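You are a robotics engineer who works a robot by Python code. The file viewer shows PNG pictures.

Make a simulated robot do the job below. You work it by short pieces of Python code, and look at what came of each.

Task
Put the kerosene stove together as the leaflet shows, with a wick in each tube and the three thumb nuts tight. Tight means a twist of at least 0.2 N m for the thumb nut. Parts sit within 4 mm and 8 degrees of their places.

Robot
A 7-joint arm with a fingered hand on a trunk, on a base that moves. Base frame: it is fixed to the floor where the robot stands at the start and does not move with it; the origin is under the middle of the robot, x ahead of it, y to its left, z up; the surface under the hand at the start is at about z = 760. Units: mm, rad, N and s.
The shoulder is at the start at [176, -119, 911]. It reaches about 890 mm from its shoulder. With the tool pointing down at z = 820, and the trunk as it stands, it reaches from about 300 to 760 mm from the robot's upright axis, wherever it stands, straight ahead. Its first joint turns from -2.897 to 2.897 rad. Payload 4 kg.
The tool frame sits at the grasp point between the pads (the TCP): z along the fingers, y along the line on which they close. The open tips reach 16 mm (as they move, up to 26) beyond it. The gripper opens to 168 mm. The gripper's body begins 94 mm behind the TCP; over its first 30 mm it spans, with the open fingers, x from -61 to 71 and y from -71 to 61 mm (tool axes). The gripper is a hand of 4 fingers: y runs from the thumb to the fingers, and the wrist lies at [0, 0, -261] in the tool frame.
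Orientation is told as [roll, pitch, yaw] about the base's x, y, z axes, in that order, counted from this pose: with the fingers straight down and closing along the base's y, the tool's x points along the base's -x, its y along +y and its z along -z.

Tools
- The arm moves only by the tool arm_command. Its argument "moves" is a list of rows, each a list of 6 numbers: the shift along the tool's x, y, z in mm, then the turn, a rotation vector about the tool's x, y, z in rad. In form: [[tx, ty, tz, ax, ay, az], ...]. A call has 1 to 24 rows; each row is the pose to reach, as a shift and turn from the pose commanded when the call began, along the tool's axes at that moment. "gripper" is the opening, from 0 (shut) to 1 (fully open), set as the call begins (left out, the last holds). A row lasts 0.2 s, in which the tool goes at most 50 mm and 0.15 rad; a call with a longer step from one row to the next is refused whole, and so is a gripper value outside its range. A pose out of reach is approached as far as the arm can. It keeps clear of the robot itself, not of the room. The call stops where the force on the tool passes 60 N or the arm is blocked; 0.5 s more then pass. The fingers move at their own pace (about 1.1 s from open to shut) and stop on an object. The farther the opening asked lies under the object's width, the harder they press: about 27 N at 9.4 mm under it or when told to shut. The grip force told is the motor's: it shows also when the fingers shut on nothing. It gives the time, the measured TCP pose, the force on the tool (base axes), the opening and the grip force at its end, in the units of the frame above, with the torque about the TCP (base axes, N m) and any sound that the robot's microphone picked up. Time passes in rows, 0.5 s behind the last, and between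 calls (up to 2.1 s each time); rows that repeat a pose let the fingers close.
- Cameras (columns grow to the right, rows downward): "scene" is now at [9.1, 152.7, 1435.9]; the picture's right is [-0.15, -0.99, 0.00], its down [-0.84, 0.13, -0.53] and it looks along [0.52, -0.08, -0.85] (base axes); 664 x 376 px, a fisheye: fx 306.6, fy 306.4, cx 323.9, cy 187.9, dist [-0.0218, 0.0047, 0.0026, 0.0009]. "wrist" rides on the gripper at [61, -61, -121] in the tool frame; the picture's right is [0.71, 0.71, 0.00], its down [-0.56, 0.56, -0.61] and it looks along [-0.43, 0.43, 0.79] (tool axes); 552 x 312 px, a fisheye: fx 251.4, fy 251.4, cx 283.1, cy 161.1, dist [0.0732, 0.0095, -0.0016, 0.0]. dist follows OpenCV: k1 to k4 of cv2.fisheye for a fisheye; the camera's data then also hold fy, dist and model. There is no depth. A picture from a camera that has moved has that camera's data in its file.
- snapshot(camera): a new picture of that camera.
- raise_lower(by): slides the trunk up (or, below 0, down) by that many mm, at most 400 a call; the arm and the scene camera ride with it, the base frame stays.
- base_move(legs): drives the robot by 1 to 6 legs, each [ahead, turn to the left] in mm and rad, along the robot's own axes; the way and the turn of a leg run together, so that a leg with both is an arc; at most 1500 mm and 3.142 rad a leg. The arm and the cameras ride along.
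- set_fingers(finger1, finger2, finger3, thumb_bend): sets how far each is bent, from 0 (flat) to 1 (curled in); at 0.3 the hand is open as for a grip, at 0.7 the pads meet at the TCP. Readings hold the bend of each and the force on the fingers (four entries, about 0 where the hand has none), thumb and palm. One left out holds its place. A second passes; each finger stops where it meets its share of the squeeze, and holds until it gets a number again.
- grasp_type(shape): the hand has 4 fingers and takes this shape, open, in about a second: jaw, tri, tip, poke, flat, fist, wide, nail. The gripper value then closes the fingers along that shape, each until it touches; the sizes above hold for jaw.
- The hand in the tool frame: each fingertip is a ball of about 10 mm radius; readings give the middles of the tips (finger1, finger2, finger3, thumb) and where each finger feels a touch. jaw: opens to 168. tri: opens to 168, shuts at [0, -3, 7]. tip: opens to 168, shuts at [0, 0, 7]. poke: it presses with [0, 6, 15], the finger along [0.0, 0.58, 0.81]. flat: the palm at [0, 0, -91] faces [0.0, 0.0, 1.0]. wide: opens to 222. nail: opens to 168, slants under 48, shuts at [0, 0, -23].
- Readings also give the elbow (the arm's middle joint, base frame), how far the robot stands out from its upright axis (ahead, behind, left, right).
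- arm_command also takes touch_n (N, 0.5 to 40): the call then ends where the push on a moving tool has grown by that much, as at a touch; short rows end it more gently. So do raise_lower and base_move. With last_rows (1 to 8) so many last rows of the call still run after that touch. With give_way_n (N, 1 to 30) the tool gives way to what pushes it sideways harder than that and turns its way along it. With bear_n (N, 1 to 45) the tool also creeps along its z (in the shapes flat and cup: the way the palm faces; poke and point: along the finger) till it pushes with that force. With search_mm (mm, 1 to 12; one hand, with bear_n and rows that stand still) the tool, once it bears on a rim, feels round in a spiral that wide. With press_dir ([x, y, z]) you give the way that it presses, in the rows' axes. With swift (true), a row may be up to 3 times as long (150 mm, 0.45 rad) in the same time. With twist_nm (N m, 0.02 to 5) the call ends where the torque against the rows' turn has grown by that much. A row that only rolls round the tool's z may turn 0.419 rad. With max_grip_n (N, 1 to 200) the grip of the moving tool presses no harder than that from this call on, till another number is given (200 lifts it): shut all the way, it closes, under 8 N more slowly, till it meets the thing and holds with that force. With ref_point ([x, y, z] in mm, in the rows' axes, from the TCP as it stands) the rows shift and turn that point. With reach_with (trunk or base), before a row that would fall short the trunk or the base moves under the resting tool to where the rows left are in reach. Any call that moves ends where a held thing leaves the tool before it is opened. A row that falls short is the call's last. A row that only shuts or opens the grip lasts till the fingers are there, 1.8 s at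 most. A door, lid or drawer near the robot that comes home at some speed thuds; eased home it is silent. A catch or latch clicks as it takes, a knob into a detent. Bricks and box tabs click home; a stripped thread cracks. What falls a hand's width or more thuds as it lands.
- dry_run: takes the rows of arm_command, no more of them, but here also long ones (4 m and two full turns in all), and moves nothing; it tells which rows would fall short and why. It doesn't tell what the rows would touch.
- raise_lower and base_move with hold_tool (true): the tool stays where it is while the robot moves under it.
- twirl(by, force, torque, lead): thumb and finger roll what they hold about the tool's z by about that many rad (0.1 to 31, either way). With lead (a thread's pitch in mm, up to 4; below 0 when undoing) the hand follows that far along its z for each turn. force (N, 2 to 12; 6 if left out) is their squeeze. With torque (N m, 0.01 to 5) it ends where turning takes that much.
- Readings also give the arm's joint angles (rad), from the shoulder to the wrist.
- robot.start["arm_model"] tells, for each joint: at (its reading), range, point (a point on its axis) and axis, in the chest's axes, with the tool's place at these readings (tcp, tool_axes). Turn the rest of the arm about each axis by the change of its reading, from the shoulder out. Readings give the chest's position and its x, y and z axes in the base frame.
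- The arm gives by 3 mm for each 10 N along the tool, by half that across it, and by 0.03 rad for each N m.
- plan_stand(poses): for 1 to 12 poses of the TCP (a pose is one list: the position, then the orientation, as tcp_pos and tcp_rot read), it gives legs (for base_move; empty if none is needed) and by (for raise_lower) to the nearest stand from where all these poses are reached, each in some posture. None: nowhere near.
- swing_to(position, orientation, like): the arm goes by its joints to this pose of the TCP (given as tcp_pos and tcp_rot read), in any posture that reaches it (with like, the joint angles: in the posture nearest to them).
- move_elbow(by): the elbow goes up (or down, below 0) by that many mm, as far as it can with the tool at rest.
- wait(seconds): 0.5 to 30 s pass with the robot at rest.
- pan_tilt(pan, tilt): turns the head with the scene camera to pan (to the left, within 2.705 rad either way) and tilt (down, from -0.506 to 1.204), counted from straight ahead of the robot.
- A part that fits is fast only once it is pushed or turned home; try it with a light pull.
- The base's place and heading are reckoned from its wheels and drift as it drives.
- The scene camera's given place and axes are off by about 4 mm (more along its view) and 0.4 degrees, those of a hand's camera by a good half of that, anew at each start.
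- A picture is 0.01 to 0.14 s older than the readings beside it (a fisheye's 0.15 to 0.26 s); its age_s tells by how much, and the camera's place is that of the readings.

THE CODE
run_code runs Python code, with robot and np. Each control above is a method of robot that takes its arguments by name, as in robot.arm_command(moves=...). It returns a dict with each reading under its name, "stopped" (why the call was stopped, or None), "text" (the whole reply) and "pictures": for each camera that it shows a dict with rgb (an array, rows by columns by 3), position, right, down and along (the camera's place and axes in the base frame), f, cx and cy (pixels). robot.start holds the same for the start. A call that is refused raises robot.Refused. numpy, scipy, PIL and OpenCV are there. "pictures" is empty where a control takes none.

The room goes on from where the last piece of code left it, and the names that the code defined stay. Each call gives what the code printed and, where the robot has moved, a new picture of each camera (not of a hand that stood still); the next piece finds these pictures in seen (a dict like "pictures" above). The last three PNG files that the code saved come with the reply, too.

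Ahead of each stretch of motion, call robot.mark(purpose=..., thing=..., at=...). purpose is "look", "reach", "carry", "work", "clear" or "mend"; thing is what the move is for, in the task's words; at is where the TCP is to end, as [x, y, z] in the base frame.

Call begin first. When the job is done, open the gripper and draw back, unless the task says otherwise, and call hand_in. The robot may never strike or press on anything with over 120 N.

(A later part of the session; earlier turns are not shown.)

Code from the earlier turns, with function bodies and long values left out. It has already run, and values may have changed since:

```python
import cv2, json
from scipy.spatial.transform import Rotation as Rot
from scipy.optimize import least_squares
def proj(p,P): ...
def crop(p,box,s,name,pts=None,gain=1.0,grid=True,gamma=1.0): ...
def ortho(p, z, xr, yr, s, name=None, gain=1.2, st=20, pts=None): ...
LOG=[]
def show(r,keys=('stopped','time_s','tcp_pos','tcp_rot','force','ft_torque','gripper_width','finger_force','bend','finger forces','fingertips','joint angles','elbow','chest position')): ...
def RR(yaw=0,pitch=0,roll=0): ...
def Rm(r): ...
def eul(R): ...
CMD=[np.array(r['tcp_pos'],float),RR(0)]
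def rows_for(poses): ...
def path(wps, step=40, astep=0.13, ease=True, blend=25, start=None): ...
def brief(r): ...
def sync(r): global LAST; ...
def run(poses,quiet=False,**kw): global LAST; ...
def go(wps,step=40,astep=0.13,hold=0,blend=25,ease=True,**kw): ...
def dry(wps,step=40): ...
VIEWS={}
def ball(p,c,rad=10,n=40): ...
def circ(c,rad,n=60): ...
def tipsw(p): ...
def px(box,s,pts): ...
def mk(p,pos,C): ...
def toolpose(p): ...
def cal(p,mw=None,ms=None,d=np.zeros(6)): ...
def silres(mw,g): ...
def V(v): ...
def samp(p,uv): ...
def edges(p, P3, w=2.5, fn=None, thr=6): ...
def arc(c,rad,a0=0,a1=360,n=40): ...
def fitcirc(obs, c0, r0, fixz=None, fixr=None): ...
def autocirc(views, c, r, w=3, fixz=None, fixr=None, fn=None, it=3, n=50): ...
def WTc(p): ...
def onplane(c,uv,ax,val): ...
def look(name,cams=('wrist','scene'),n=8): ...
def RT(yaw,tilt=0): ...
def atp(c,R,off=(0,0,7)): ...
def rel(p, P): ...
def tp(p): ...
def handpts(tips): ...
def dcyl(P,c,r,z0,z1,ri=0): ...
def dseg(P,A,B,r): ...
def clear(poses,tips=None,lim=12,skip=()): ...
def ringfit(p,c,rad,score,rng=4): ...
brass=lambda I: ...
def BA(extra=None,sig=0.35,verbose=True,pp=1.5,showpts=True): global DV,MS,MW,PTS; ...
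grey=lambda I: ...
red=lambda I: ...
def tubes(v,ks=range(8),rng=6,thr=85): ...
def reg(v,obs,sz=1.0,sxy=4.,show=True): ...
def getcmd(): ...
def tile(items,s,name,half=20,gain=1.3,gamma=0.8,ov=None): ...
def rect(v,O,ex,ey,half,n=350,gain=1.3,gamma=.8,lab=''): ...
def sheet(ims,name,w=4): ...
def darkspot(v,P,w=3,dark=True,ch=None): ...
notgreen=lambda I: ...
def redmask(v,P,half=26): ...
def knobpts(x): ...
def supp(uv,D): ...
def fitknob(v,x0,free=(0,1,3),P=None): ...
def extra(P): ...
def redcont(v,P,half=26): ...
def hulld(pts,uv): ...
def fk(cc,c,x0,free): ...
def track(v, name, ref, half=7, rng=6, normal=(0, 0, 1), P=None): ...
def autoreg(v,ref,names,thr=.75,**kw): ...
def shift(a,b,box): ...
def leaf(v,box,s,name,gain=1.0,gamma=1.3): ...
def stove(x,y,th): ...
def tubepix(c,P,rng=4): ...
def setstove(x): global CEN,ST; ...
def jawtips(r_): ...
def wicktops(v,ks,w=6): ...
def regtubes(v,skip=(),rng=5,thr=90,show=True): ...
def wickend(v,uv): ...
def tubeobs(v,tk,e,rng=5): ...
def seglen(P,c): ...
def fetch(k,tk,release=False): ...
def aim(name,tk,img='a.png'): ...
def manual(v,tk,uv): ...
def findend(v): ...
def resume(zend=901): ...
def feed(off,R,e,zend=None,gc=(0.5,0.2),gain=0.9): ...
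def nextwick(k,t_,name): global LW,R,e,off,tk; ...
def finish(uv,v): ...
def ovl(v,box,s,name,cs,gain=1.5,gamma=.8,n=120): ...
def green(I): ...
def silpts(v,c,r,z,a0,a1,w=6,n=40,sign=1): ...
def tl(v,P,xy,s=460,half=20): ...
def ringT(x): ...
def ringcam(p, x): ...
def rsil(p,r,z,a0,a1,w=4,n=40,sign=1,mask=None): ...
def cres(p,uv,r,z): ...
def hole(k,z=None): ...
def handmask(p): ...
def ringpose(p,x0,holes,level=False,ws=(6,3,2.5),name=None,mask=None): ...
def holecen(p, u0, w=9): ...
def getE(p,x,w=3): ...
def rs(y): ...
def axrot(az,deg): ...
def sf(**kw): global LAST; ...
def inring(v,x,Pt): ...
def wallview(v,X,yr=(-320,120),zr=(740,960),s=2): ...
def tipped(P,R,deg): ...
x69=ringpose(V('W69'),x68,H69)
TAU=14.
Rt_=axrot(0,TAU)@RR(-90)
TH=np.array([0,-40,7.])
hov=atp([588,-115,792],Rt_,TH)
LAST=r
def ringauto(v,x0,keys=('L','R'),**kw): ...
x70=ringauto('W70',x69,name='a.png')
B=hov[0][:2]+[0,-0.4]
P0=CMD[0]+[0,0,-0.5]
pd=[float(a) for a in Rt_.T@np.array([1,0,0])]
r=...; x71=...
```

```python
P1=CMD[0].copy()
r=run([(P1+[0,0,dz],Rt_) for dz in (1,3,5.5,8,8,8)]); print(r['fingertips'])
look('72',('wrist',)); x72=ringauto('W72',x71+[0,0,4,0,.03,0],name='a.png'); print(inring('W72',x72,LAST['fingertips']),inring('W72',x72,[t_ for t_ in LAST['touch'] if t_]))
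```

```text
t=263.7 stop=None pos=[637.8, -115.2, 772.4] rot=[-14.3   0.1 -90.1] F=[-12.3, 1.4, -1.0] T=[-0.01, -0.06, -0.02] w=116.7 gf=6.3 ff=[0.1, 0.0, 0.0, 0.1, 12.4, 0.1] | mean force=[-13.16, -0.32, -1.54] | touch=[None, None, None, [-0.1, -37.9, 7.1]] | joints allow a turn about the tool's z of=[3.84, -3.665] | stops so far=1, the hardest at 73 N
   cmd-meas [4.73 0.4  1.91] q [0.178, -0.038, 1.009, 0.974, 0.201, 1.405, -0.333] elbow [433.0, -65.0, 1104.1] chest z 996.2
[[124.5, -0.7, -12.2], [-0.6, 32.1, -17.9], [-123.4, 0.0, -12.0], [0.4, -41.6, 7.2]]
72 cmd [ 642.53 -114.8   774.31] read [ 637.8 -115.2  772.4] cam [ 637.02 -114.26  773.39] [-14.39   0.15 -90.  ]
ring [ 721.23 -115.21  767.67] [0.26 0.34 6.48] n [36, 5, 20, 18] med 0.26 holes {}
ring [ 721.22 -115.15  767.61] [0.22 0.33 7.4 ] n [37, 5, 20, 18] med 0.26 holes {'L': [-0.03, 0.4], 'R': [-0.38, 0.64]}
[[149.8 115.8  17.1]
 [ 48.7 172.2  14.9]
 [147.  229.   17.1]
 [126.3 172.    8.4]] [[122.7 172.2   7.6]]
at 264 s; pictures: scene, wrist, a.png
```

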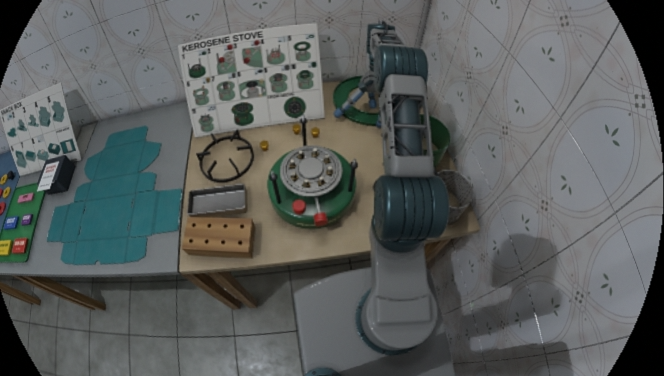

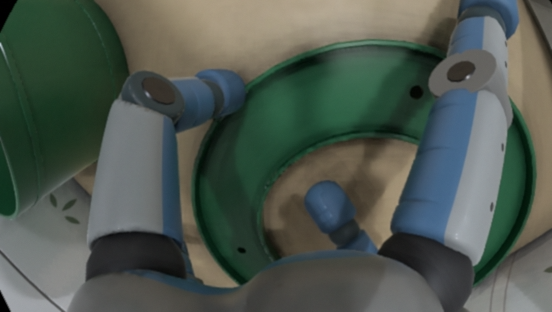

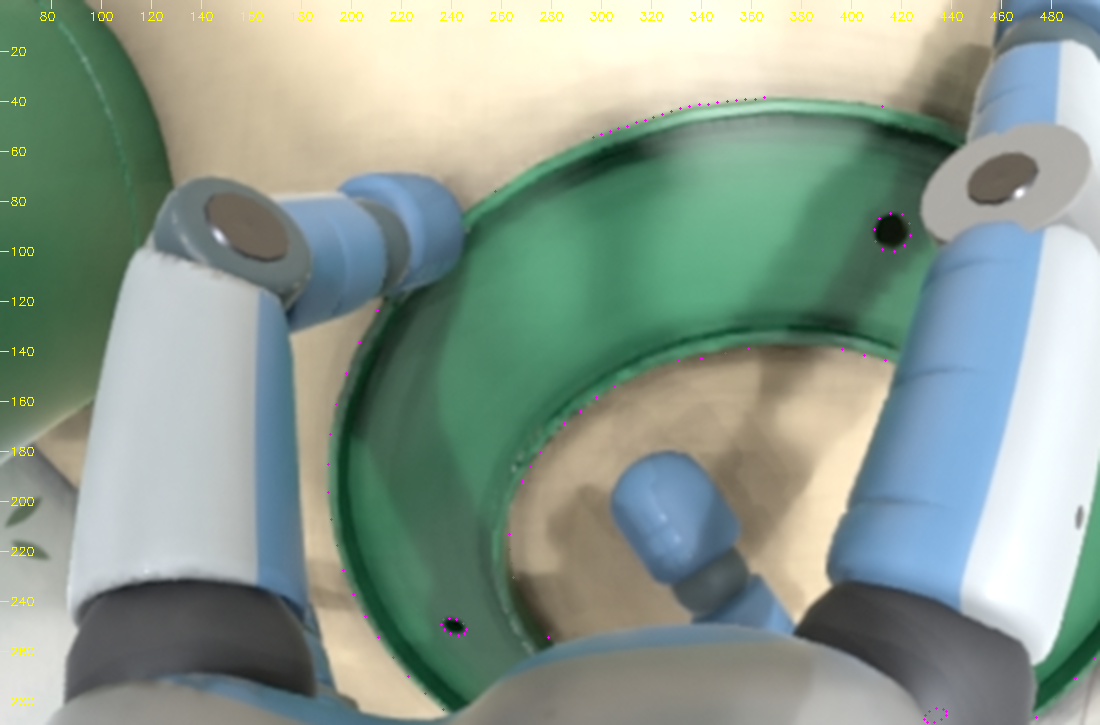

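```python
P2=CMD[0].copy(); PIV=np.array([843.,-115.,766.])
for th,ex in ((6.5,0),(7,1),(7.5,2),(8,3)):
    THW=P2+Rt_@np.array([0,-38,7.]); Q=axrot(0,ex); p_,R_=THW+Q@(P2-THW),Q@Rt_; p_,R_=tipped(p_,R_,th)
    f2=p_-[4.5,0,1]+R_@np.array([0,31,7.])
    print(th,ex,p_,f2,dry([(p_,R_)]).split('\n')[0][:200])
```

```text
6.5 0 [ 644.76 -114.8   796.95] [ 666.85 -114.8   778.53] every row is in reach
7 1 [ 644.91 -114.8   798.01] [ 666.53 -114.8   778.91] would fall short: row 1 (row 1: the arm can't take that pose from this posture; short by 5.0 mm and 0.035 rad; no clear posture reaches the last pose from here; it does with the base 100.0 mm ahead an
7.5 2 [ 645.05 -114.8   799.08] [ 666.19 -114.8   779.3 ] would fall short: row 1 (row 1: the arm can't take that pose from this posture; short by 21.0 mm and 0.14 rad; no clear posture reaches the last pose from here; it does with the base 100.0 mm ahead an
8 3 [ 645.18 -114.8   800.16] [ 665.82 -114.8   779.71] would fall short: row 1 (row 1: the arm can't take that pose from this posture; short by 22.0 mm and 0.175 rad; no clear posture reaches the last pose from here; it does with the base 100.0 mm ahead a
at 264 s; pictures: scene, wrist
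```

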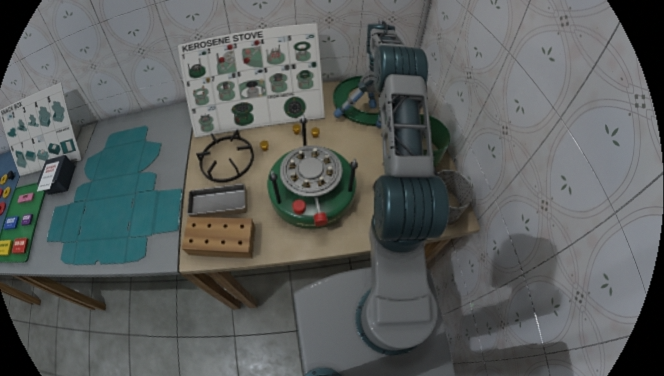

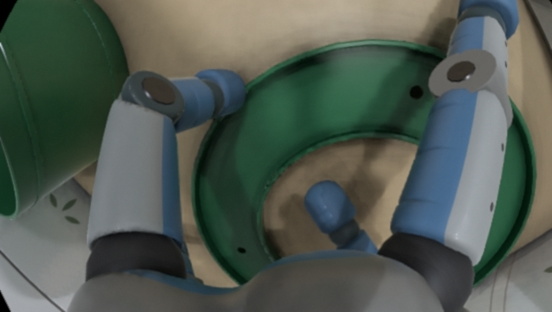

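```python
ps=[tipped(P2,Rt_,a_) for a_ in (0.6,1.8,3.2,4.5,5.3,5.6)]
robot.mark(purpose='work',thing='top ring',at=[float(a) for a in ps[-1][0]])
r=run(ps); print(r['fingertips'])
if r['finger forces'][4]>4 and not r['stopped']:
    r=sf(finger2=0.62)
    if r['finger forces'][4]>4 and not r['stopped']:
        r=sf(finger2=0.73)
look('73'); crop(VIEWS['W73'],(60,0,500,290),2.5,'b.png',gain=1.6,gamma=.8)
x73=ringauto('W73',x72+[0,0,12,0,np.radians(5.6),0],name='a.png'); print(inring('W73',x73,LAST['fingertips']),inring('W73',x73,[t_ for t_ in LAST['touch'] if t_]))
```

```text
t=265.5 stop=None pos=[644.2, -115.0, 792.6] rot=[-19.9   0.2 -89.8] F=[-0.1, -0.1, -0.8] T=[0.0, 0.0, -0.03] w=116.5 gf=0.0 ff=[0.0, 0.0, 0.0, 0.1, 0.0, 0.0] | joints allow a turn about the tool's z of=[2.967, -3.142] | stops so far=1, the hardest at 73 N
   cmd-meas [0.1  0.2  1.23] q [0.403, -0.291, 1.33, 0.34, -0.148, 1.817, 0.037] elbow [446.5, -93.0, 1030.1] chest z 1003.2
[[124.5, -0.7, -12.2], [-0.6, 32.1, -17.9], [-123.4, 0.0, -12.0], [0.0, -41.6, 7.3]]
73 cmd [ 644.3  -114.8   793.83] read [ 644.2 -115.   792.6] cam [ 643.78 -114.98  794.01] [-19.8    0.17 -89.91]
ring [ 721.34 -115.35  774.94] [-1.96  2.09  7.4 ] n [22, 1, 4] med 0.21 holes {}
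code108:6: RuntimeWarning: Mean of empty slice.
  bg=np.median(gi[(rr>w*.85)&(rr<w)]); D=np.clip((bg-gi)/(0.5*bg),0,1); m=(D>.5)&(rr<w*.9); u=np.array([X[m].mean(),Y[m].mean()])
numpy/_core/_methods.py:144: RuntimeWarning: invalid value encountered in scalar divide
  ret = ret.dtype.type(ret / rcount)
numpy/_core/fromnumeric.py:3860: RuntimeWarning: Mean of empty slice.
  return _methods._mean(a, axis=axis, dtype=dtype,
numpy/_core/_methods.py:144: RuntimeWarning: invalid value encountered in divide
  ret = ret.dtype.type(ret / rcount)
Traceback (most recent call last):
  File "code137", line 9, in <module>
    x73=ringauto('W73',x72+[0,0,12,0,np.radians(5.6),0],name='a.png'); print(inring('W73',x73,LAST['fingertips']),inring('W73',x73,[t_ for t_ in LAST['touch'] if t_]))
  File "code133", line 8, in ringauto
    return ringpose(p,x,H,**kw)
ValueError: Residuals are not finite in the initial point.
at 265 s; pictures: scene, wrist, b.png
```

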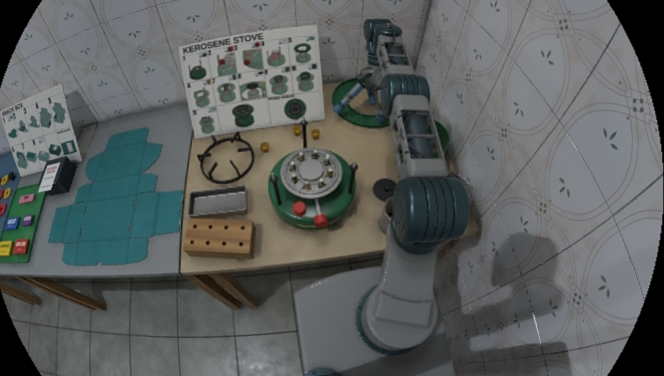

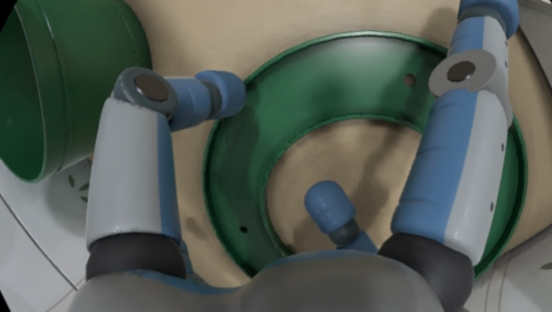

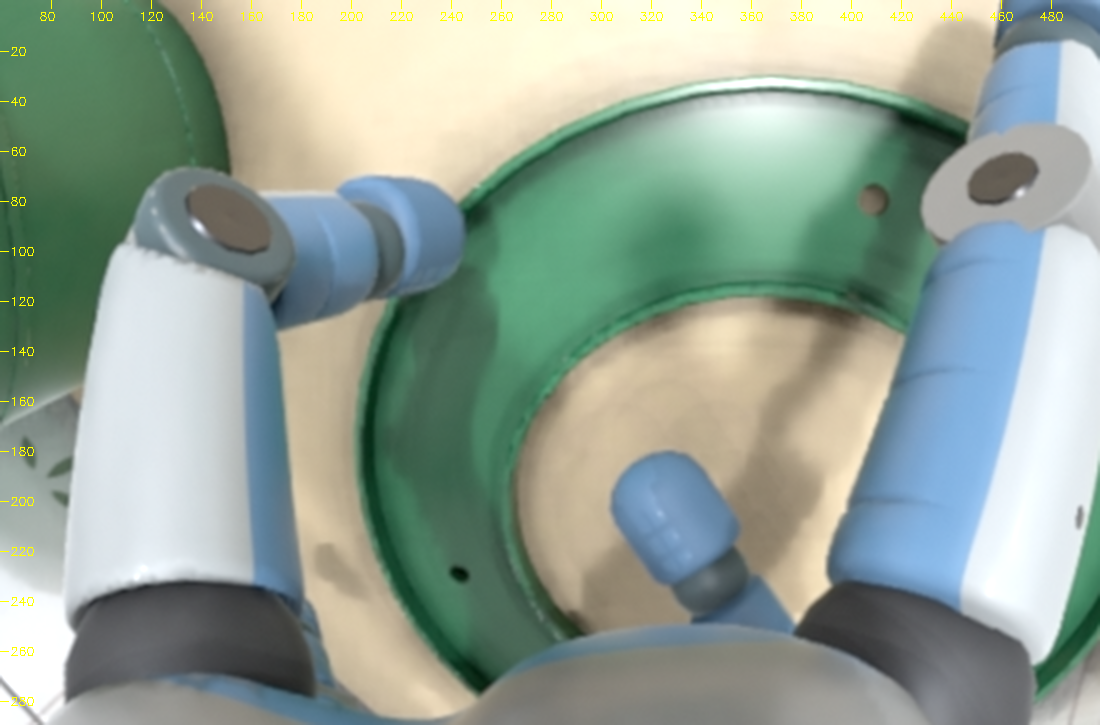

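```python
x73=ringauto('W73',x70)
def patch(v,box,s=7,gain=1.6):
    x0,y0,x1,y1=box; im=cv2.resize(VIEWS[v]['f32'][y0:y1,x0:x1],None,fx=s,fy=s,interpolation=cv2.INTER_LANCZOS4); im=np.clip(255*(np.clip(im*gain,0,255)/255)**.8,0,255).astype(np.uint8).copy(); cv2.putText(im,v+str(box),(4,14),0,.45,(255,255,0),1); return im
sheet([patch('W63',(180,75,260,155),5),patch('W53',(175,60,255,140),5),patch('W70',(190,60,270,140),5),patch('W63',(295,170,375,250),5),patch('W70',(295,170,375,250),5),patch('W53',(300,160,380,240),5),patch('W58',(320,170,400,250),5),patch('W49',(215,135,295,215),5),patch('W49',(210,80,290,160),5)],'a.png',3)
crop(VIEWS['S0'],(370,20,480,125),9,'b.png',gain=1.3)
crop(VIEWS['S73'],(320,60,400,130),12,'c.png',gain=1.3)
```

```text
ring [ 721.43 -113.88  767.4 ] [ 0.28 -0.09  6.48] n [41, 14, 18] med 0.15 holes {}
ring [ 721.5  -113.82  767.42] [ 0.24 -0.    5.07] n [40, 14, 18] med 0.28 holes {'L': [-0.06, -0.45], 'R': [-1.37, -0.31]}
at 265 s; pictures: a.png, b.png, c.png
```

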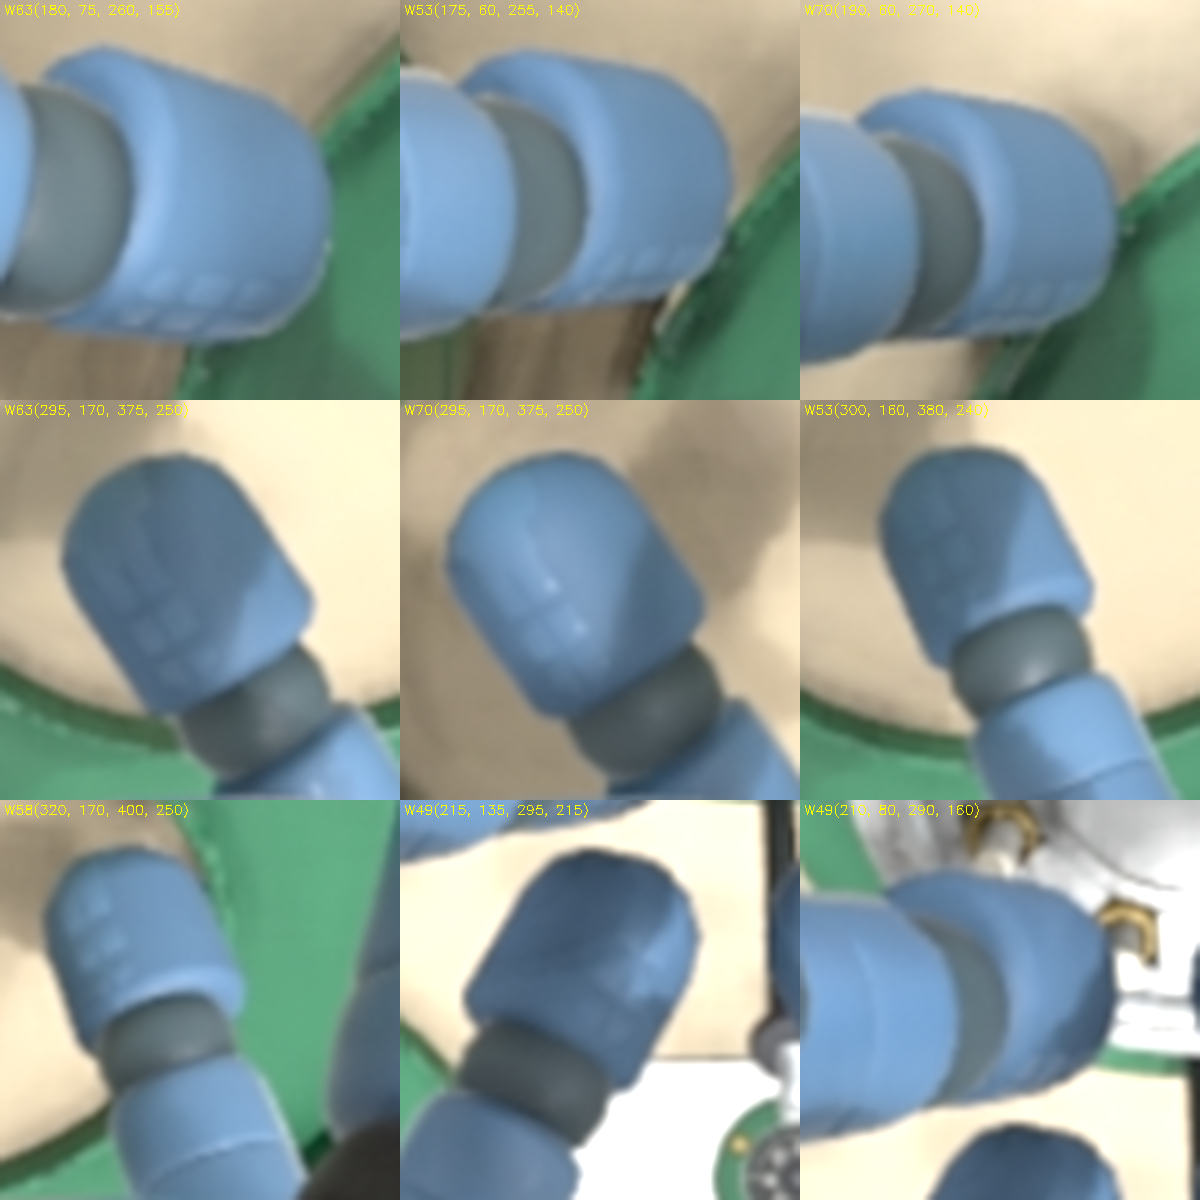

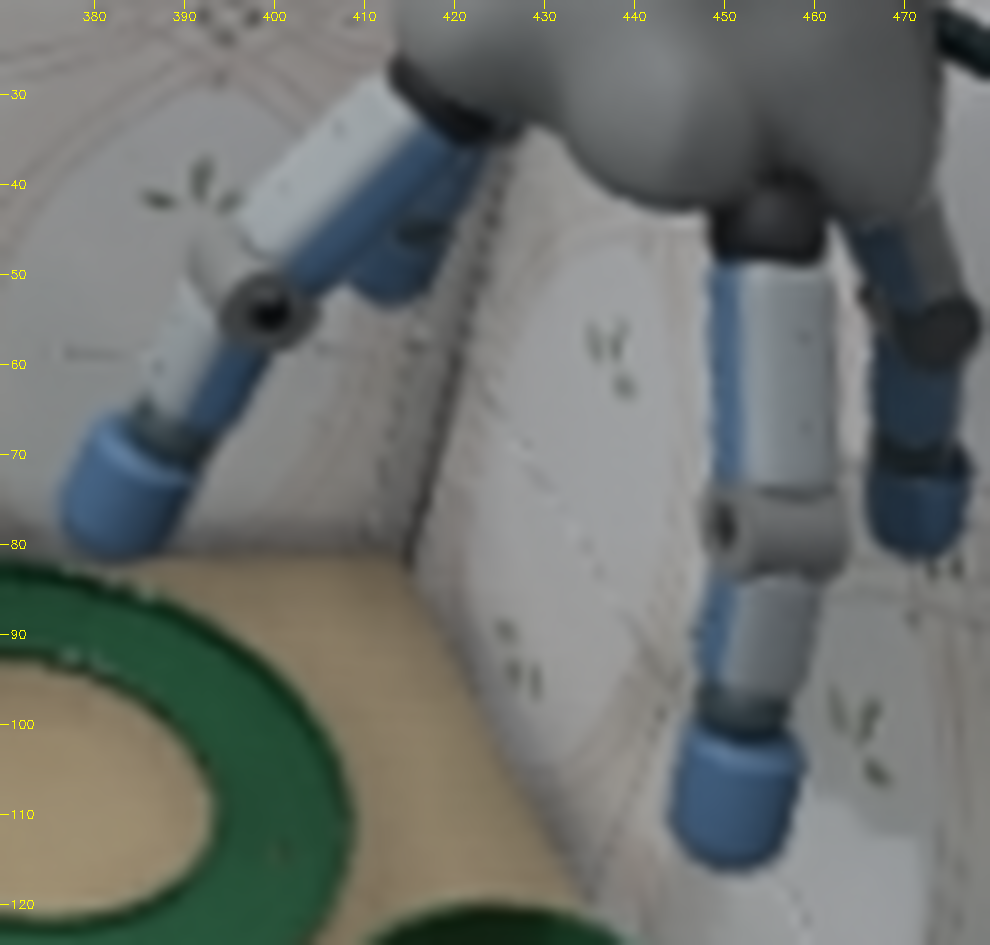

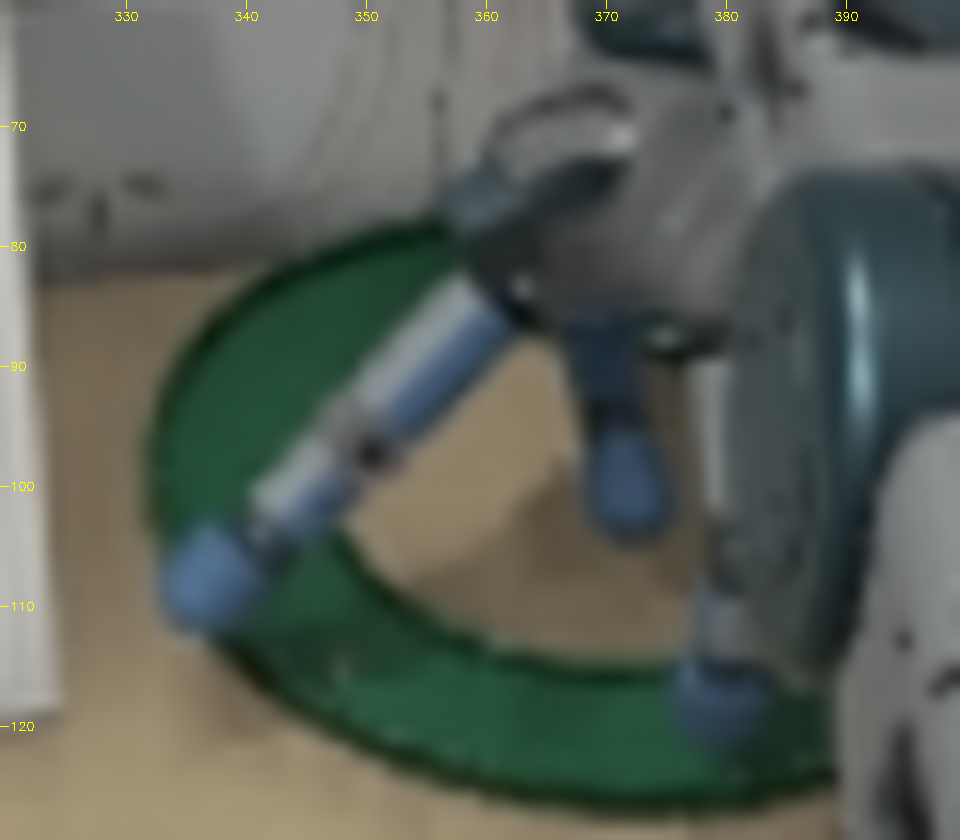

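```python
def vis(P,maxd=450):
    out=[]
    for v in VIEWS:
        c=V(v); u=proj(c,P); H,Wd=c['rgb'].shape[:2]; d=np.linalg.norm(c['position']-P)
        if v[0]=='W' and 8<u[0]<Wd-8 and 8<u[1]<H-8 and d<maxd: out.append((v,np.round(u).tolist(),round(d),round(np.degrees(np.arccos((c['position'][2]-P[2])/d)))))
    return out
print(vis(np.array([367.3,-78.6,770])))
ortho(V('S0'),760.5,(180,880),(-340,520),1.3,'a.png',st=40)
tile([(v,np.array([367.3,-78.6,772.])) for v in ('S73','W49','W22','W26','W13','W17')],440,'b.png',half=50)
```

```text
[('W8', [79.0, 21.0], 341, 46), ('W9', [61.0, 26.0], 317, 49), ('W10', [56.0, 27.0], 318, 50), ('W11', [51.0, 30.0], 311, 51), ('W12', [49.0, 30.0], 311, 52), ('W13', [49.0, 34.0], 311, 52), ('W14', [85.0, 19.0], 349, 45), ('W15', [65.0, 24.0], 326, 49), ('W16', [55.0, 24.0], 322, 51), ('W22', [52.0, 64.0], 307, 48), ('W23', [53.0, 61.0], 300, 48), ('W24', [51.0, 56.0], 294, 48), ('W25', [56.0, 47.0], 287, 46), ('W26', [58.0, 41.0], 284, 46), ('W27', [59.0, 40.0], 284, 46), ('W28', [58.0, 40.0], 285, 46), ('W29', [57.0, 39.0], 285, 46), ('W30', [58.0, 38.0], 284, 45), ('W31', [57.0, 44.0], 286, 46), ('W32', [59.0, 31.0], 281, 44), ('W33', [39.0, 60.0], 313, 50), ('W34', [43.0, 46.0], 303, 49), ('W49', [146.0, 39.0], 398, 30)]
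at 265 s; pictures: a.png, b.png
```

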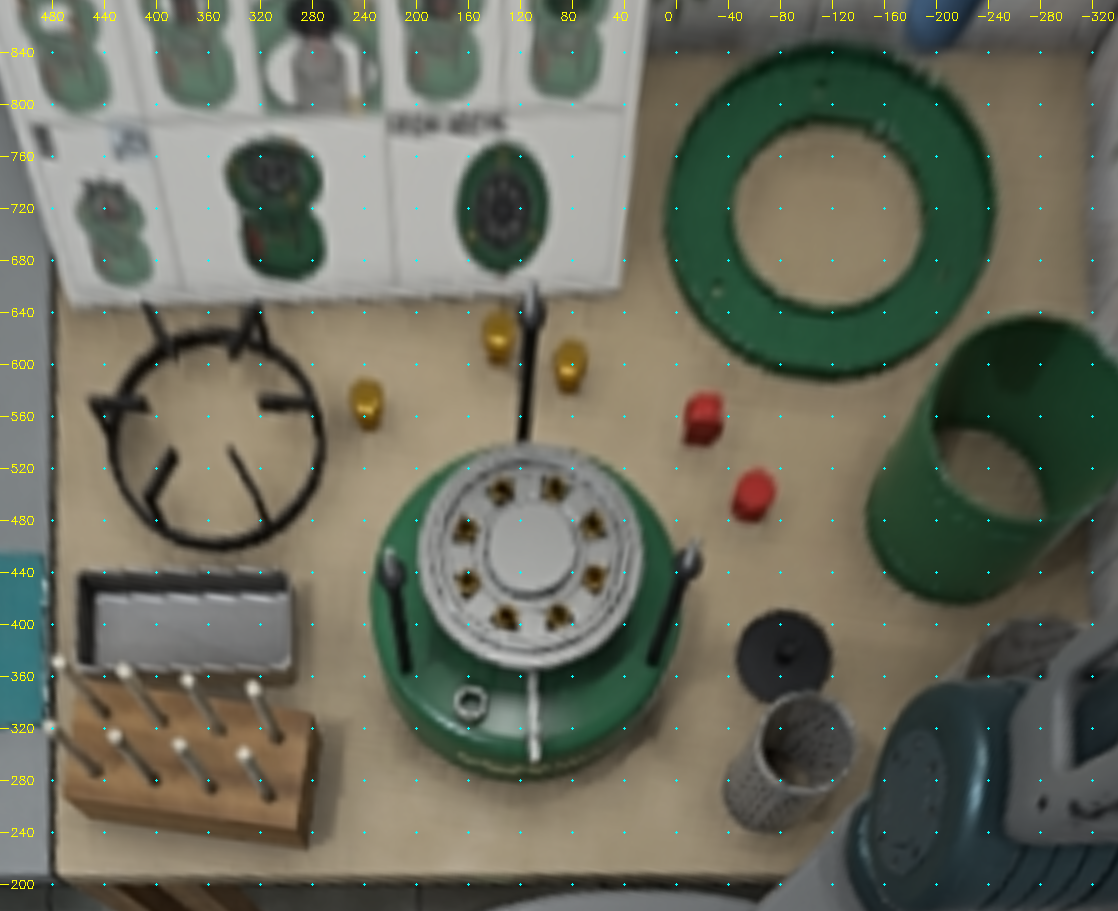

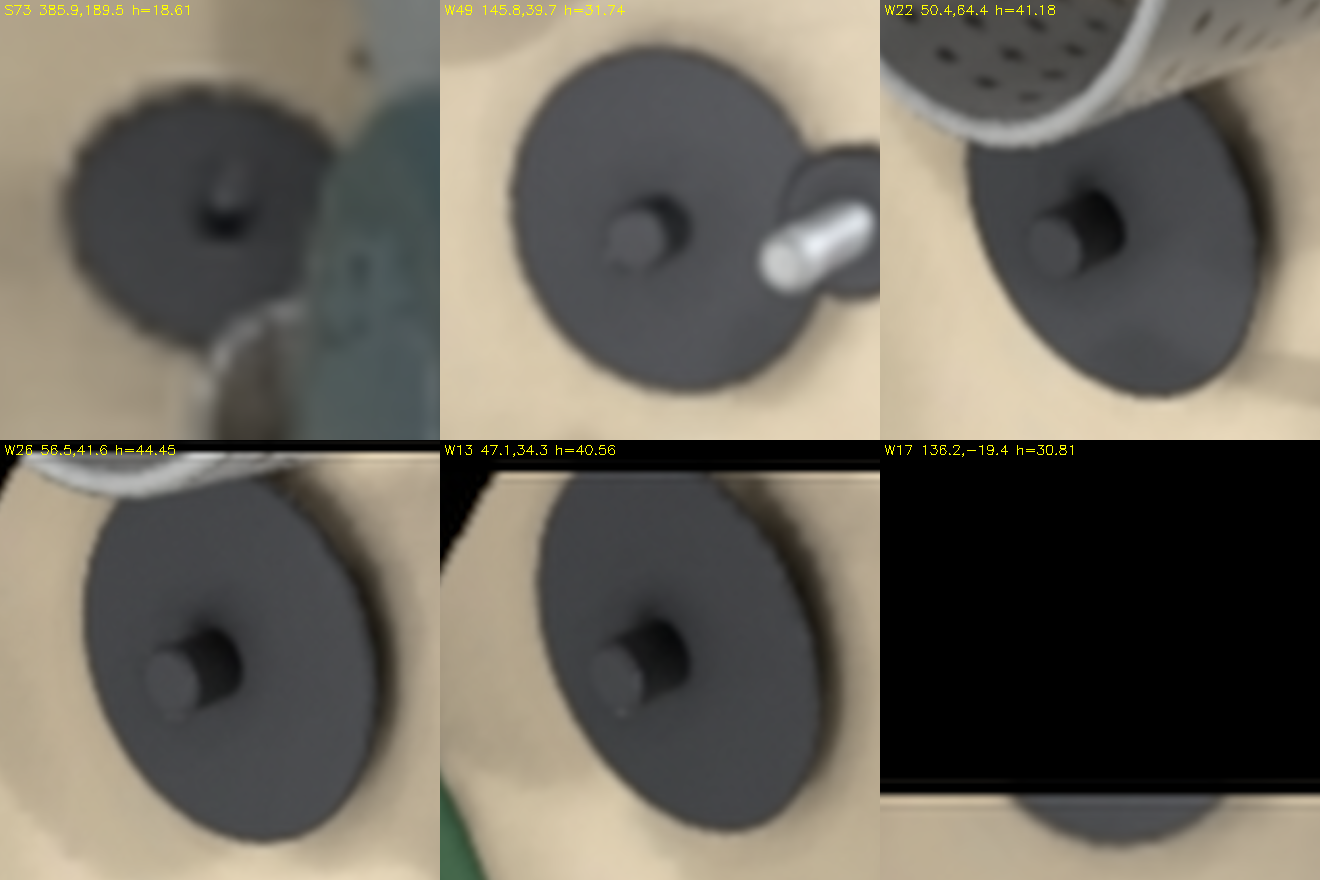

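```python
CMD[1]=Rm(LAST); CMD[0]=getcmd()
Rn=axrot(180,0.7)@RR(-90); B=np.array([633.5,-114.2])
robot.mark(purpose='mend',thing='top ring',at=[float(B[0]),float(B[1]),778.5])
r=go([(np.r_[B+[2,0],806],axrot(0,9)@RR(-90)),(np.r_[B,797],Rn)],20,astep=0.09,blend=8,hold=2,gripper=0.44); print(r['fingertips'],r['bend'])
look('74',('wrist',)); x74=ringauto('W74',x73,name='a.png')
d=robot.dry_run(moves=[[0,0,0,0,0,0]]); T=(np.array(d['fingertips at the last pose, as now bent (base frame)'])-CMD[0])@CMD[1]; print(T); print(inring('W74',x74,T))
```

```text
t=267.1 stop=None pos=[633.6, -113.5, 795.8] rot=[  0.7  -0.4 -90.1] F=[0.3, -0.1, 0.4] T=[0.01, 0.02, 0.01] w=73.9 gf=0.1 ff=[0.0, 0.1, 0.0, 0.0, 0.0, 0.0] | mean force=[0.25, 0.27, 0.01] | joints allow a turn about the tool's z of=[4.189, -4.189] | stops so far=1, the hardest at 73 N
   cmd-meas [-0.1 -0.7  1.2] q [1.239, -1.285, 1.421, 0.115, -0.279, 1.595, 0.326] elbow [348.7, -142.9, 1007.9] chest z 1006.9
[[124.5, -0.7, -12.2], [-0.4, 46.6, 6.8], [-124.0, -0.1, -12.7], [0.1, -47.0, 7.0]] [0.05, 0.52, 0.04, 0.52]
74 cmd [ 633.5 -114.2  797. ] read [ 633.6 -113.5  795.8] cam [ 631.98 -112.46  796.38] [  0.55  -0.27 -90.18]
ring [ 719.05 -112.19  764.77] [0.23 0.26 5.07] n [19, 21, 14, 23] med 0.1 holes {}
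ring [ 719.06 -112.23  764.69] [0.2  0.22 5.76] n [19, 21, 15, 23] med 0.12 holes {'L': [-0.0, 0.43], 'R': [-0.03, 0.11]}
[[ 124.2    -0.35  -12.01]
 [   0.2    45.42    6.56]
 [-123.8    -1.34  -13.02]
 [   0.2   -47.59    7.42]]
[[151.8 119.4  42.3]
 [ 41.7 174.4  25.4]
 [152.5 228.5  45.4]
 [134.7 174.2  23.3]]
at 267 s; pictures: scene, wrist, a.png
```

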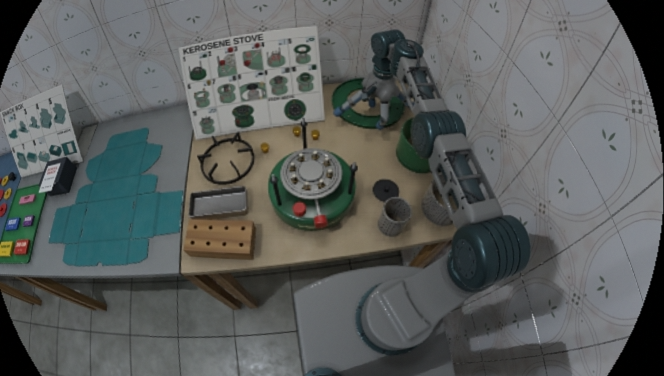

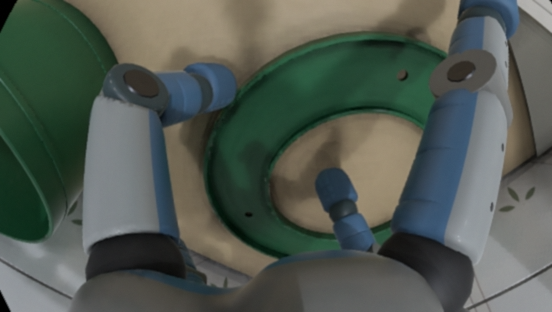

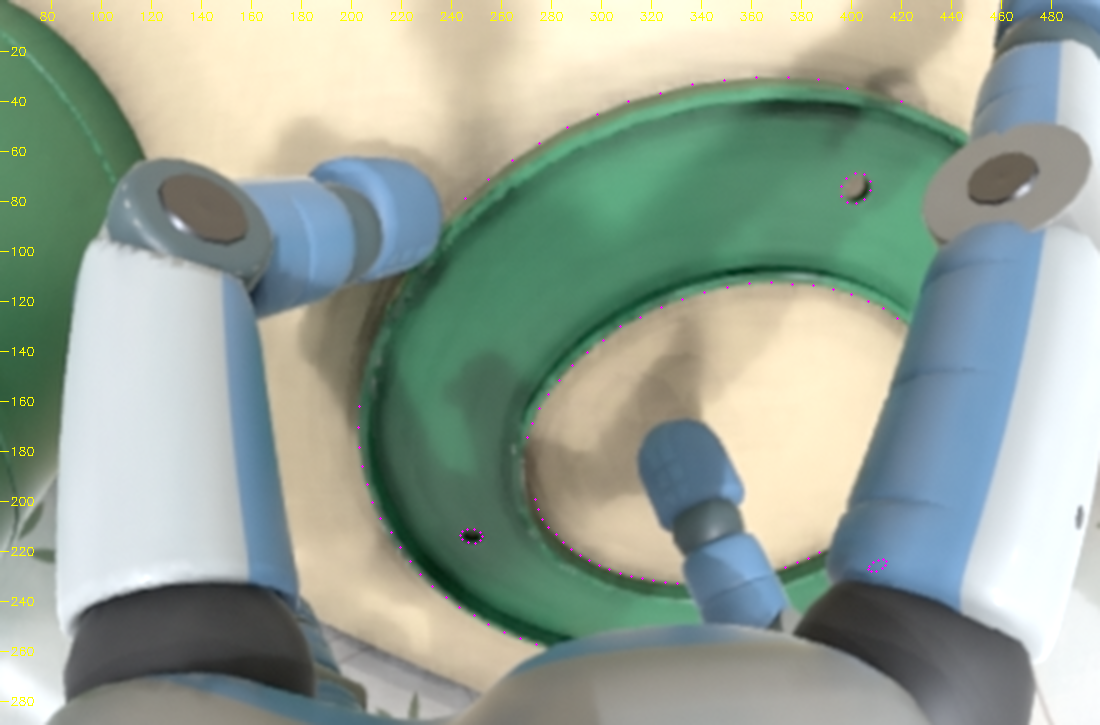

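```python
look('74',('scene',)); crop(VIEWS['S74'],(350,110,480,250),8,'a.png',gain=1.5,gamma=.85)
r=robot.move_elbow(by=150); LAST=r; LOG.append(r['text']); brief(r); print(r['joint angles'],r['elbow'],r['chest position'])
print(CMD[0],getcmd())
```

```text
t=267.6 stop=None pos=[633.6, -113.6, 795.8] rot=[  0.7  -0.3 -90.2] F=[-0.9, 0.1, 0.5] T=[0.0, 0.03, 0.01] w=73.9 gf=0.1 ff=[0.0, 0.1, 0.0, 0.1, 0.1, 0.1] | out of reach, approached as far as the arm can=row 1 | stops so far=1, the hardest at 73 N
[1.239, -1.285, 1.417, 0.119, -0.278, 1.595, 0.326] [349.0, -146.9, 1014.3] [-30.3, -0.1, 1006.9]
[ 633.5 -114.2  797. ] [ 632.83 -114.05  796.98]
at 268 s; pictures: scene, wrist, a.png
```

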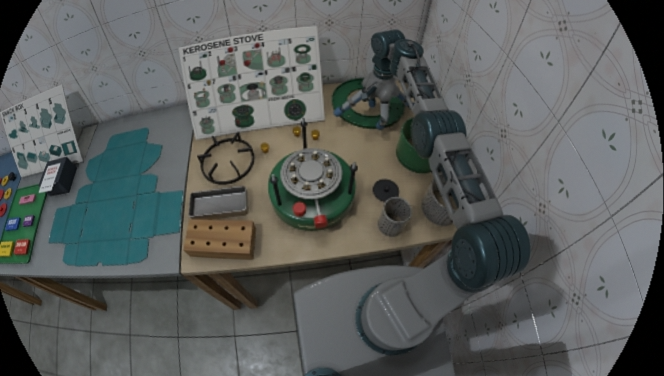

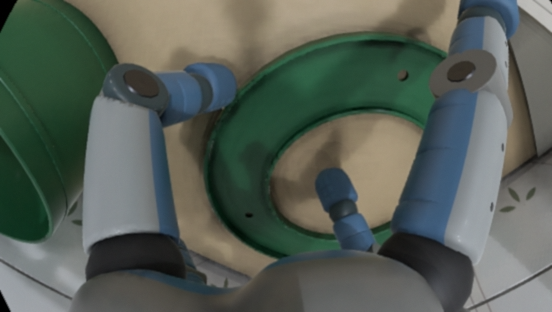

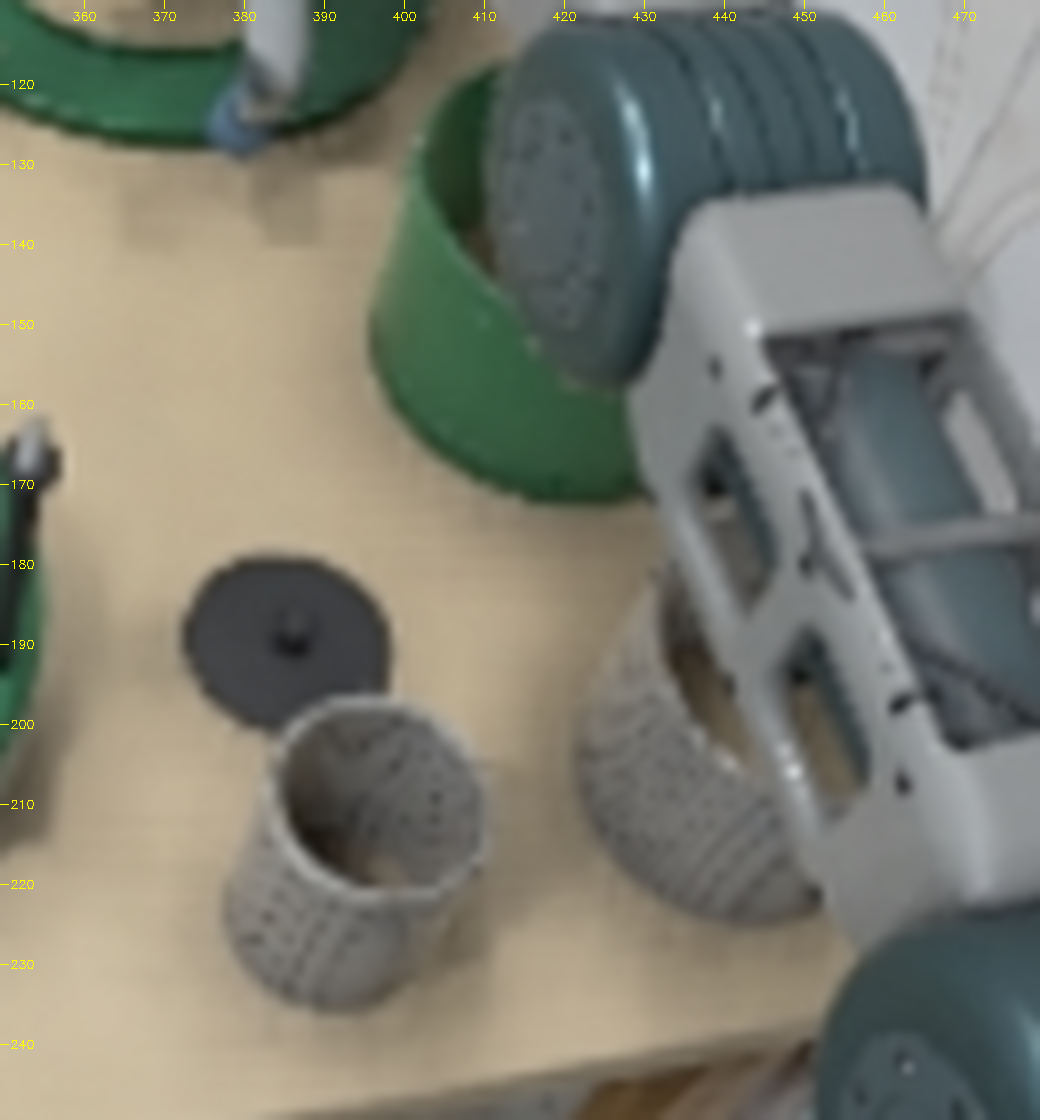

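```python
AM=robot.start['arm_model']
def fk(q,chest=None,pts=False):
    chest=np.array(LAST['chest position']) if chest is None else chest; Cx=np.array(LAST['chest axes']).T
    T=np.eye(4); Js=[]
    for i in range(7):
        a=np.array(AM['axis'][i]); p=np.array(AM['point'][i]); Js.append(chest+Cx@(T[:3,:3]@p+T[:3,3]))
        Ri=Rot.from_rotvec(a/np.linalg.norm(a)*(q[i]-AM['at'][i])).as_matrix(); Ti=np.eye(4); Ti[:3,:3]=Ri; Ti[:3,3]=p-Ri@p; T=T@Ti
    P=chest+Cx@(T[:3,:3]@np.array(AM['tcp'])+T[:3,3]); R=Cx@T[:3,:3]@np.array(AM['tool_axes']).T
    return (P,R,Js) if pts else (P,R)
def ik(P,R,q0,q1=None):
    def rs(q):
        p,r_=fk(q); return np.r_[p-P,Rot.from_matrix(R.T@r_).as_rotvec()*300,(q[0]-(q0[0] if q1 is None else q1))*100]
    return least_squares(rs,q0).x
qn=np.array(LAST['joint angles']); print(fk(qn)[0])
for tgt,q1 in (([633.5,-114.2,830],0.2),([633.5,-114.2,830],0.6),([633.5,-114.2,860],0.5)):
    qt=ik(np.array(tgt),Rn,np.array([q1,-q1,0.8,1.3,0,1.0,-0.17])); print(qt)
    for t_ in np.linspace(0,1,7):
        p,R_,J=fk(qn*(1-t_)+qt*t_,pts=True); print('  ',p.round(),np.degrees(eul(R_)).round(),J[5].round())
```

```text
[ 632.09 -112.5   796.59]
[ 0.2  -0.02  0.61  1.48 -0.    1.04 -0.18]
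   [ 632. -113.  797.] [  1.  -0. -90.] [ 629. -111. 1057.]
   [ 660. -119.  806.] [  1.   1. -90.] [ 657. -124. 1067.]
   [ 678. -124.  814.] [  1.   2. -90.] [ 675. -132. 1075.]
   [ 684. -126.  821.] [  1.   2. -90.] [ 681. -135. 1082.]
   [ 679. -125.  826.] [  1.   2. -90.] [ 676. -133. 1087.]
   [ 663. -121.  829.] [  1.   1. -90.] [ 659. -126. 1090.]
   [ 634. -114.  830.] [  1.   0. -90.] [ 630. -114. 1091.]
[ 0.6  -0.56  0.68  1.36 -0.    1.09 -0.04]
   [ 632. -113.  797.] [  1.  -0. -90.] [ 629. -111. 1057.]
   [ 650. -112.  805.] [  1.   1. -90.] [ 647. -116. 1066.]
   [ 660. -112.  813.] [  0.   2. -90.] [ 658. -119. 1074.]
   [ 665. -113.  820.] [  1.   2. -90.] [ 662. -121. 1080.]
   [ 661. -113.  825.] [  1.   2. -90.] [ 659. -121. 1085.]
   [ 651. -114.  828.] [  1.   1. -90.] [ 648. -119. 1089.]
   [ 633. -114.  830.] [  1.   0. -90.] [ 630. -114. 1091.]
[ 0.5  -0.42  0.61  1.37 -0.    1.15 -0.07]
   [ 632. -113.  797.] [  1.  -0. -90.] [ 629. -111. 1057.]
   [ 652. -115.  811.] [  1.   1. -90.] [ 649. -118. 1072.]
   [ 664. -116.  825.] [  1.   1. -90.] [ 662. -122. 1085.]
   [ 668. -117.  837.] [  1.   2. -90.] [ 666. -124. 1098.]
   [ 665. -117.  847.] [  1.   1. -90.] [ 662. -124. 1108.]
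   [ 653. -116.  855.] [  1.   1. -90.] [ 650. -120. 1116.]
   [ 633. -114.  860.] [  1.  -0. -90.] [ 630. -114. 1121.]
at 268 s; pictures: none, as the robot has not moved
```

```python
Pt=np.array([633.,-114.2,803.]); qt=ik(Pt,Rn,np.array([0.3,-0.15,0.8,1.3,0,1.0,-0.17])); print(qt)
r=robot.swing_to(position=[float(a) for a in Pt],orientation=[float(a) for a in eul(Rn)],like=[float(a) for a in qt]); LAST=r; LOG.append(r['text']); brief(r); print(r['joint angles'],r['elbow'],r['chest position'],r['fingertips'])
CMD[1]=Rn; CMD[0]=getcmd(); print(CMD[0])
look('75',('wrist',)); x75=ringauto('W75',x74); print(inring('W75',x75,LAST['fingertips']))
```

```text
[ 0.3  -0.15  0.65  1.51 -0.    0.97 -0.14]
t=270.1 stop=None pos=[633.2, -114.6, 804.3] rot=[  0.9   0.3 -90.1] F=[-0.6, -0.1, -0.1] T=[-0.03, -0.01, -0.02] w=73.9 gf=0.1 ff=[0.0, 0.1, 0.1, 0.0, 0.1, 0.0] | stops so far=1, the hardest at 73 N
[0.325, -0.182, 0.642, 1.51, -0.012, 0.974, -0.131] [371.4, -77.8, 1190.4] [-29.5, -0.3, 1002.5] [[124.5, -0.7, -12.2], [-0.4, 46.6, 6.8], [-124.0, -0.1, -12.7], [0.1, -47.0, 7.0]]
[ 633.08 -114.05  802.98]
75 cmd [ 633.08 -114.05  802.98] read [ 633.2 -114.6  804.3] cam [ 631.65 -115.76  804.43] [  0.89   0.31 -90.1 ]
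ring [ 717.91 -114.97  766.44] [ 0.1  -0.06  5.76] n [20, 20, 16, 25] med 0.12 holes {}
ring [ 717.9  -114.9   766.49] [ 0.06 -0.    5.83] n [20, 20, 16, 25] med 0.11 holes {'L': [-0.1, 0.34], 'R': [-0.07, -0.06]}
[[151.1 119.3  50.7]
 [ 39.6 176.   31.9]
 [152.1 229.4  50.1]
 [133.1 174.4  30.2]]
at 270 s; pictures: scene, wrist
```

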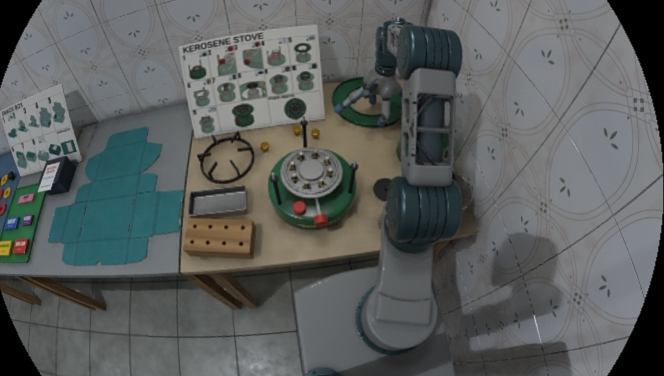

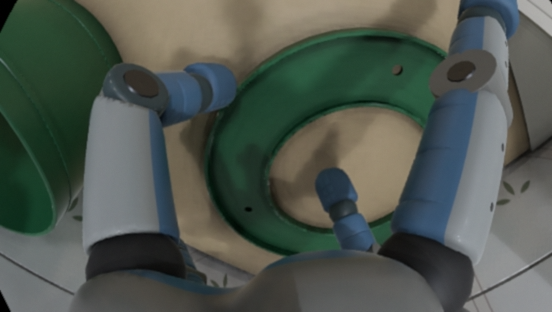

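```python
B=np.array([631.8,-113.6])
r=run([(np.r_[B,z],Rn) for z in (796,787)],quiet=True)
r=run([(np.r_[B,z],Rn) for z in np.arange(784,772,-2)],touch_n=3); print(r['fingertips'])
CMD[1]=Rn; CMD[0]=getcmd(); print(CMD[0]); P0=CMD[0]+[0,0,-0.8]
pd=[float(a) for a in Rn.T@np.array([1,0,0])]
assert r['stopped'] and P0[2]<780
robot.mark(purpose='work',thing='top ring',at=[float(P0[0]),float(P0[1]),float(P0[2])])
r=run([(P0+[3,0,0],Rn)]+[(P0+[6,0,0],Rn)]*5,bear_n=8,press_dir=pd); print(r['fingertips'])
CMD[1]=Rn; CMD[0]=getcmd(); print(CMD[0]); P1=CMD[0].copy()
look('76',('wrist',))
if -r['force'][0]>5:
    r=run([(P1+[dx,0,0],Rn) for dx in (0,-1.5,-3.5,-5.5,-7.5,-9,-9.5)],gripper=0.327,max_grip_n=10); print(r['fingertips'],r['bend'])
look('77',('wrist',)); crop(VIEWS['W77'],(60,0,500,290),2.5,'b.png',gain=1.6,gamma=.8)
x76=ringauto('W76',x75+[2,0,0,0,0,0]); print(inring('W76',x76,VIEWS['W76']['tips']))
```

```text
t=272.6 stop=stopped in row 6: the force on the tool changed by as much as was asked; the commanded pose now lies on the row's line, as far along as the tool got pos=[631.9, -113.1, 776.9] rot=[  0.7   0.2 -90.1] F=[-0.4, 0.7, 0.7] T=[0.01, 0.04, 0.0] w=74.1 gf=0.0 ff=[0.1, 0.0, 0.0, 0.0, 1.0, 0.0] | touch=[None, None, None, [-3.2, -49.4, 16.8]] | joints allow a turn about the tool's z of=[3.316, -2.967] | stops so far=1, the hardest at 73 N | stopped in row 6=the force on the tool changed by as much as was asked; the commanded pose now lies on the row's line, as far along as the tool got
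   cmd-meas [0. 0. 0.] q [0.325, -0.183, 0.688, 1.529, -0.01, 0.913, -0.131] elbow [383.2, -81.7, 1183.4] chest z 1002.5
[[124.5, -0.7, -12.2], [-0.4, 46.6, 6.8], [-124.0, -0.1, -12.7], [0.1, -47.0, 7.0]]
[ 632.08 -114.05  777.98]
t=274.3 stop=None pos=[644.3, -112.8, 778.0] rot=[  0.2   0.3 -90.2] F=[-6.2, 0.7, 4.6] T=[-0.02, 0.24, 0.0] w=75.0 gf=0.1 ff=[0.1, 0.0, 0.1, 0.0, 7.3, 0.0] | mean force=[-3.67, 0.17, 3.38] | touch=[None, None, None, [-1.0, -47.3, 11.3]] | joints allow a turn about the tool's z of=[3.316, -2.967] | stops so far=1, the hardest at 73 N
   cmd-meas [0. 0. 0.] q [0.312, -0.171, 0.74, 1.436, -0.009, 0.962, -0.131] elbow [390.0, -78.1, 1172.1] chest z 1002.1
[[124.5, -0.7, -12.2], [-0.4, 46.6, 6.8], [-124.0, -0.1, -12.7], [-0.1, -48.5, 7.5]]
[ 645.96 -113.    777.36]
76 cmd [ 645.96 -113.    777.36] read [ 644.3 -112.8  778. ] cam [ 642.72 -114.2   778.81] [  0.26   0.34 -90.21]
t=281.1 stop=None pos=[634.3, -112.5, 777.7] rot=[  0.4   0.2 -90.1] F=[-2.6, -0.3, 1.0] T=[0.0, -0.03, -0.01] w=62.1 gf=8.6 ff=[0.0, 0.0, 0.0, 0.0, 1.8, 0.0] | touch=[None, None, None, [-0.1, -34.9, 5.3]] | joints allow a turn about the tool's z of=[3.316, -2.967] | stops so far=1, the hardest at 73 N
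   cmd-meas [ 2.16 -0.5  -0.34] q [0.318, -0.178, 0.705, 1.499, -0.005, 0.932, -0.136] elbow [383.2, -79.6, 1173.9] chest z 1002.1
[[106.9, -0.4, 0.9], [-0.2, 30.0, -16.8], [-107.3, 0.2, 0.3], [-0.5, -39.3, 2.5]] [0.2, 0.65, 0.2, 0.52]
77 cmd [ 636.46 -113.    777.36] read [ 634.3 -112.5  777.7] cam [ 635.47 -112.89  777.3 ] [  0.57   0.1  -89.93]
ring [ 719.32 -114.07  765.55] [-0.    0.19  5.83] n [19, 17, 15, 22] med 0.12 holes {}
ring [ 719.3  -114.17  765.47] [0.04 0.14 6.41] n [19, 17, 15, 22] med 0.15 holes {'L': [0.09, 2.1], 'R': [0.07, 0.3]}
[[146.3 115.3  26. ]
 [ 30.  174.6   6.7]
 [146.2 231.7  25.2]
 [125.1 173.5   5.3]]
at 282 s; pictures: scene, wrist, b.png
```

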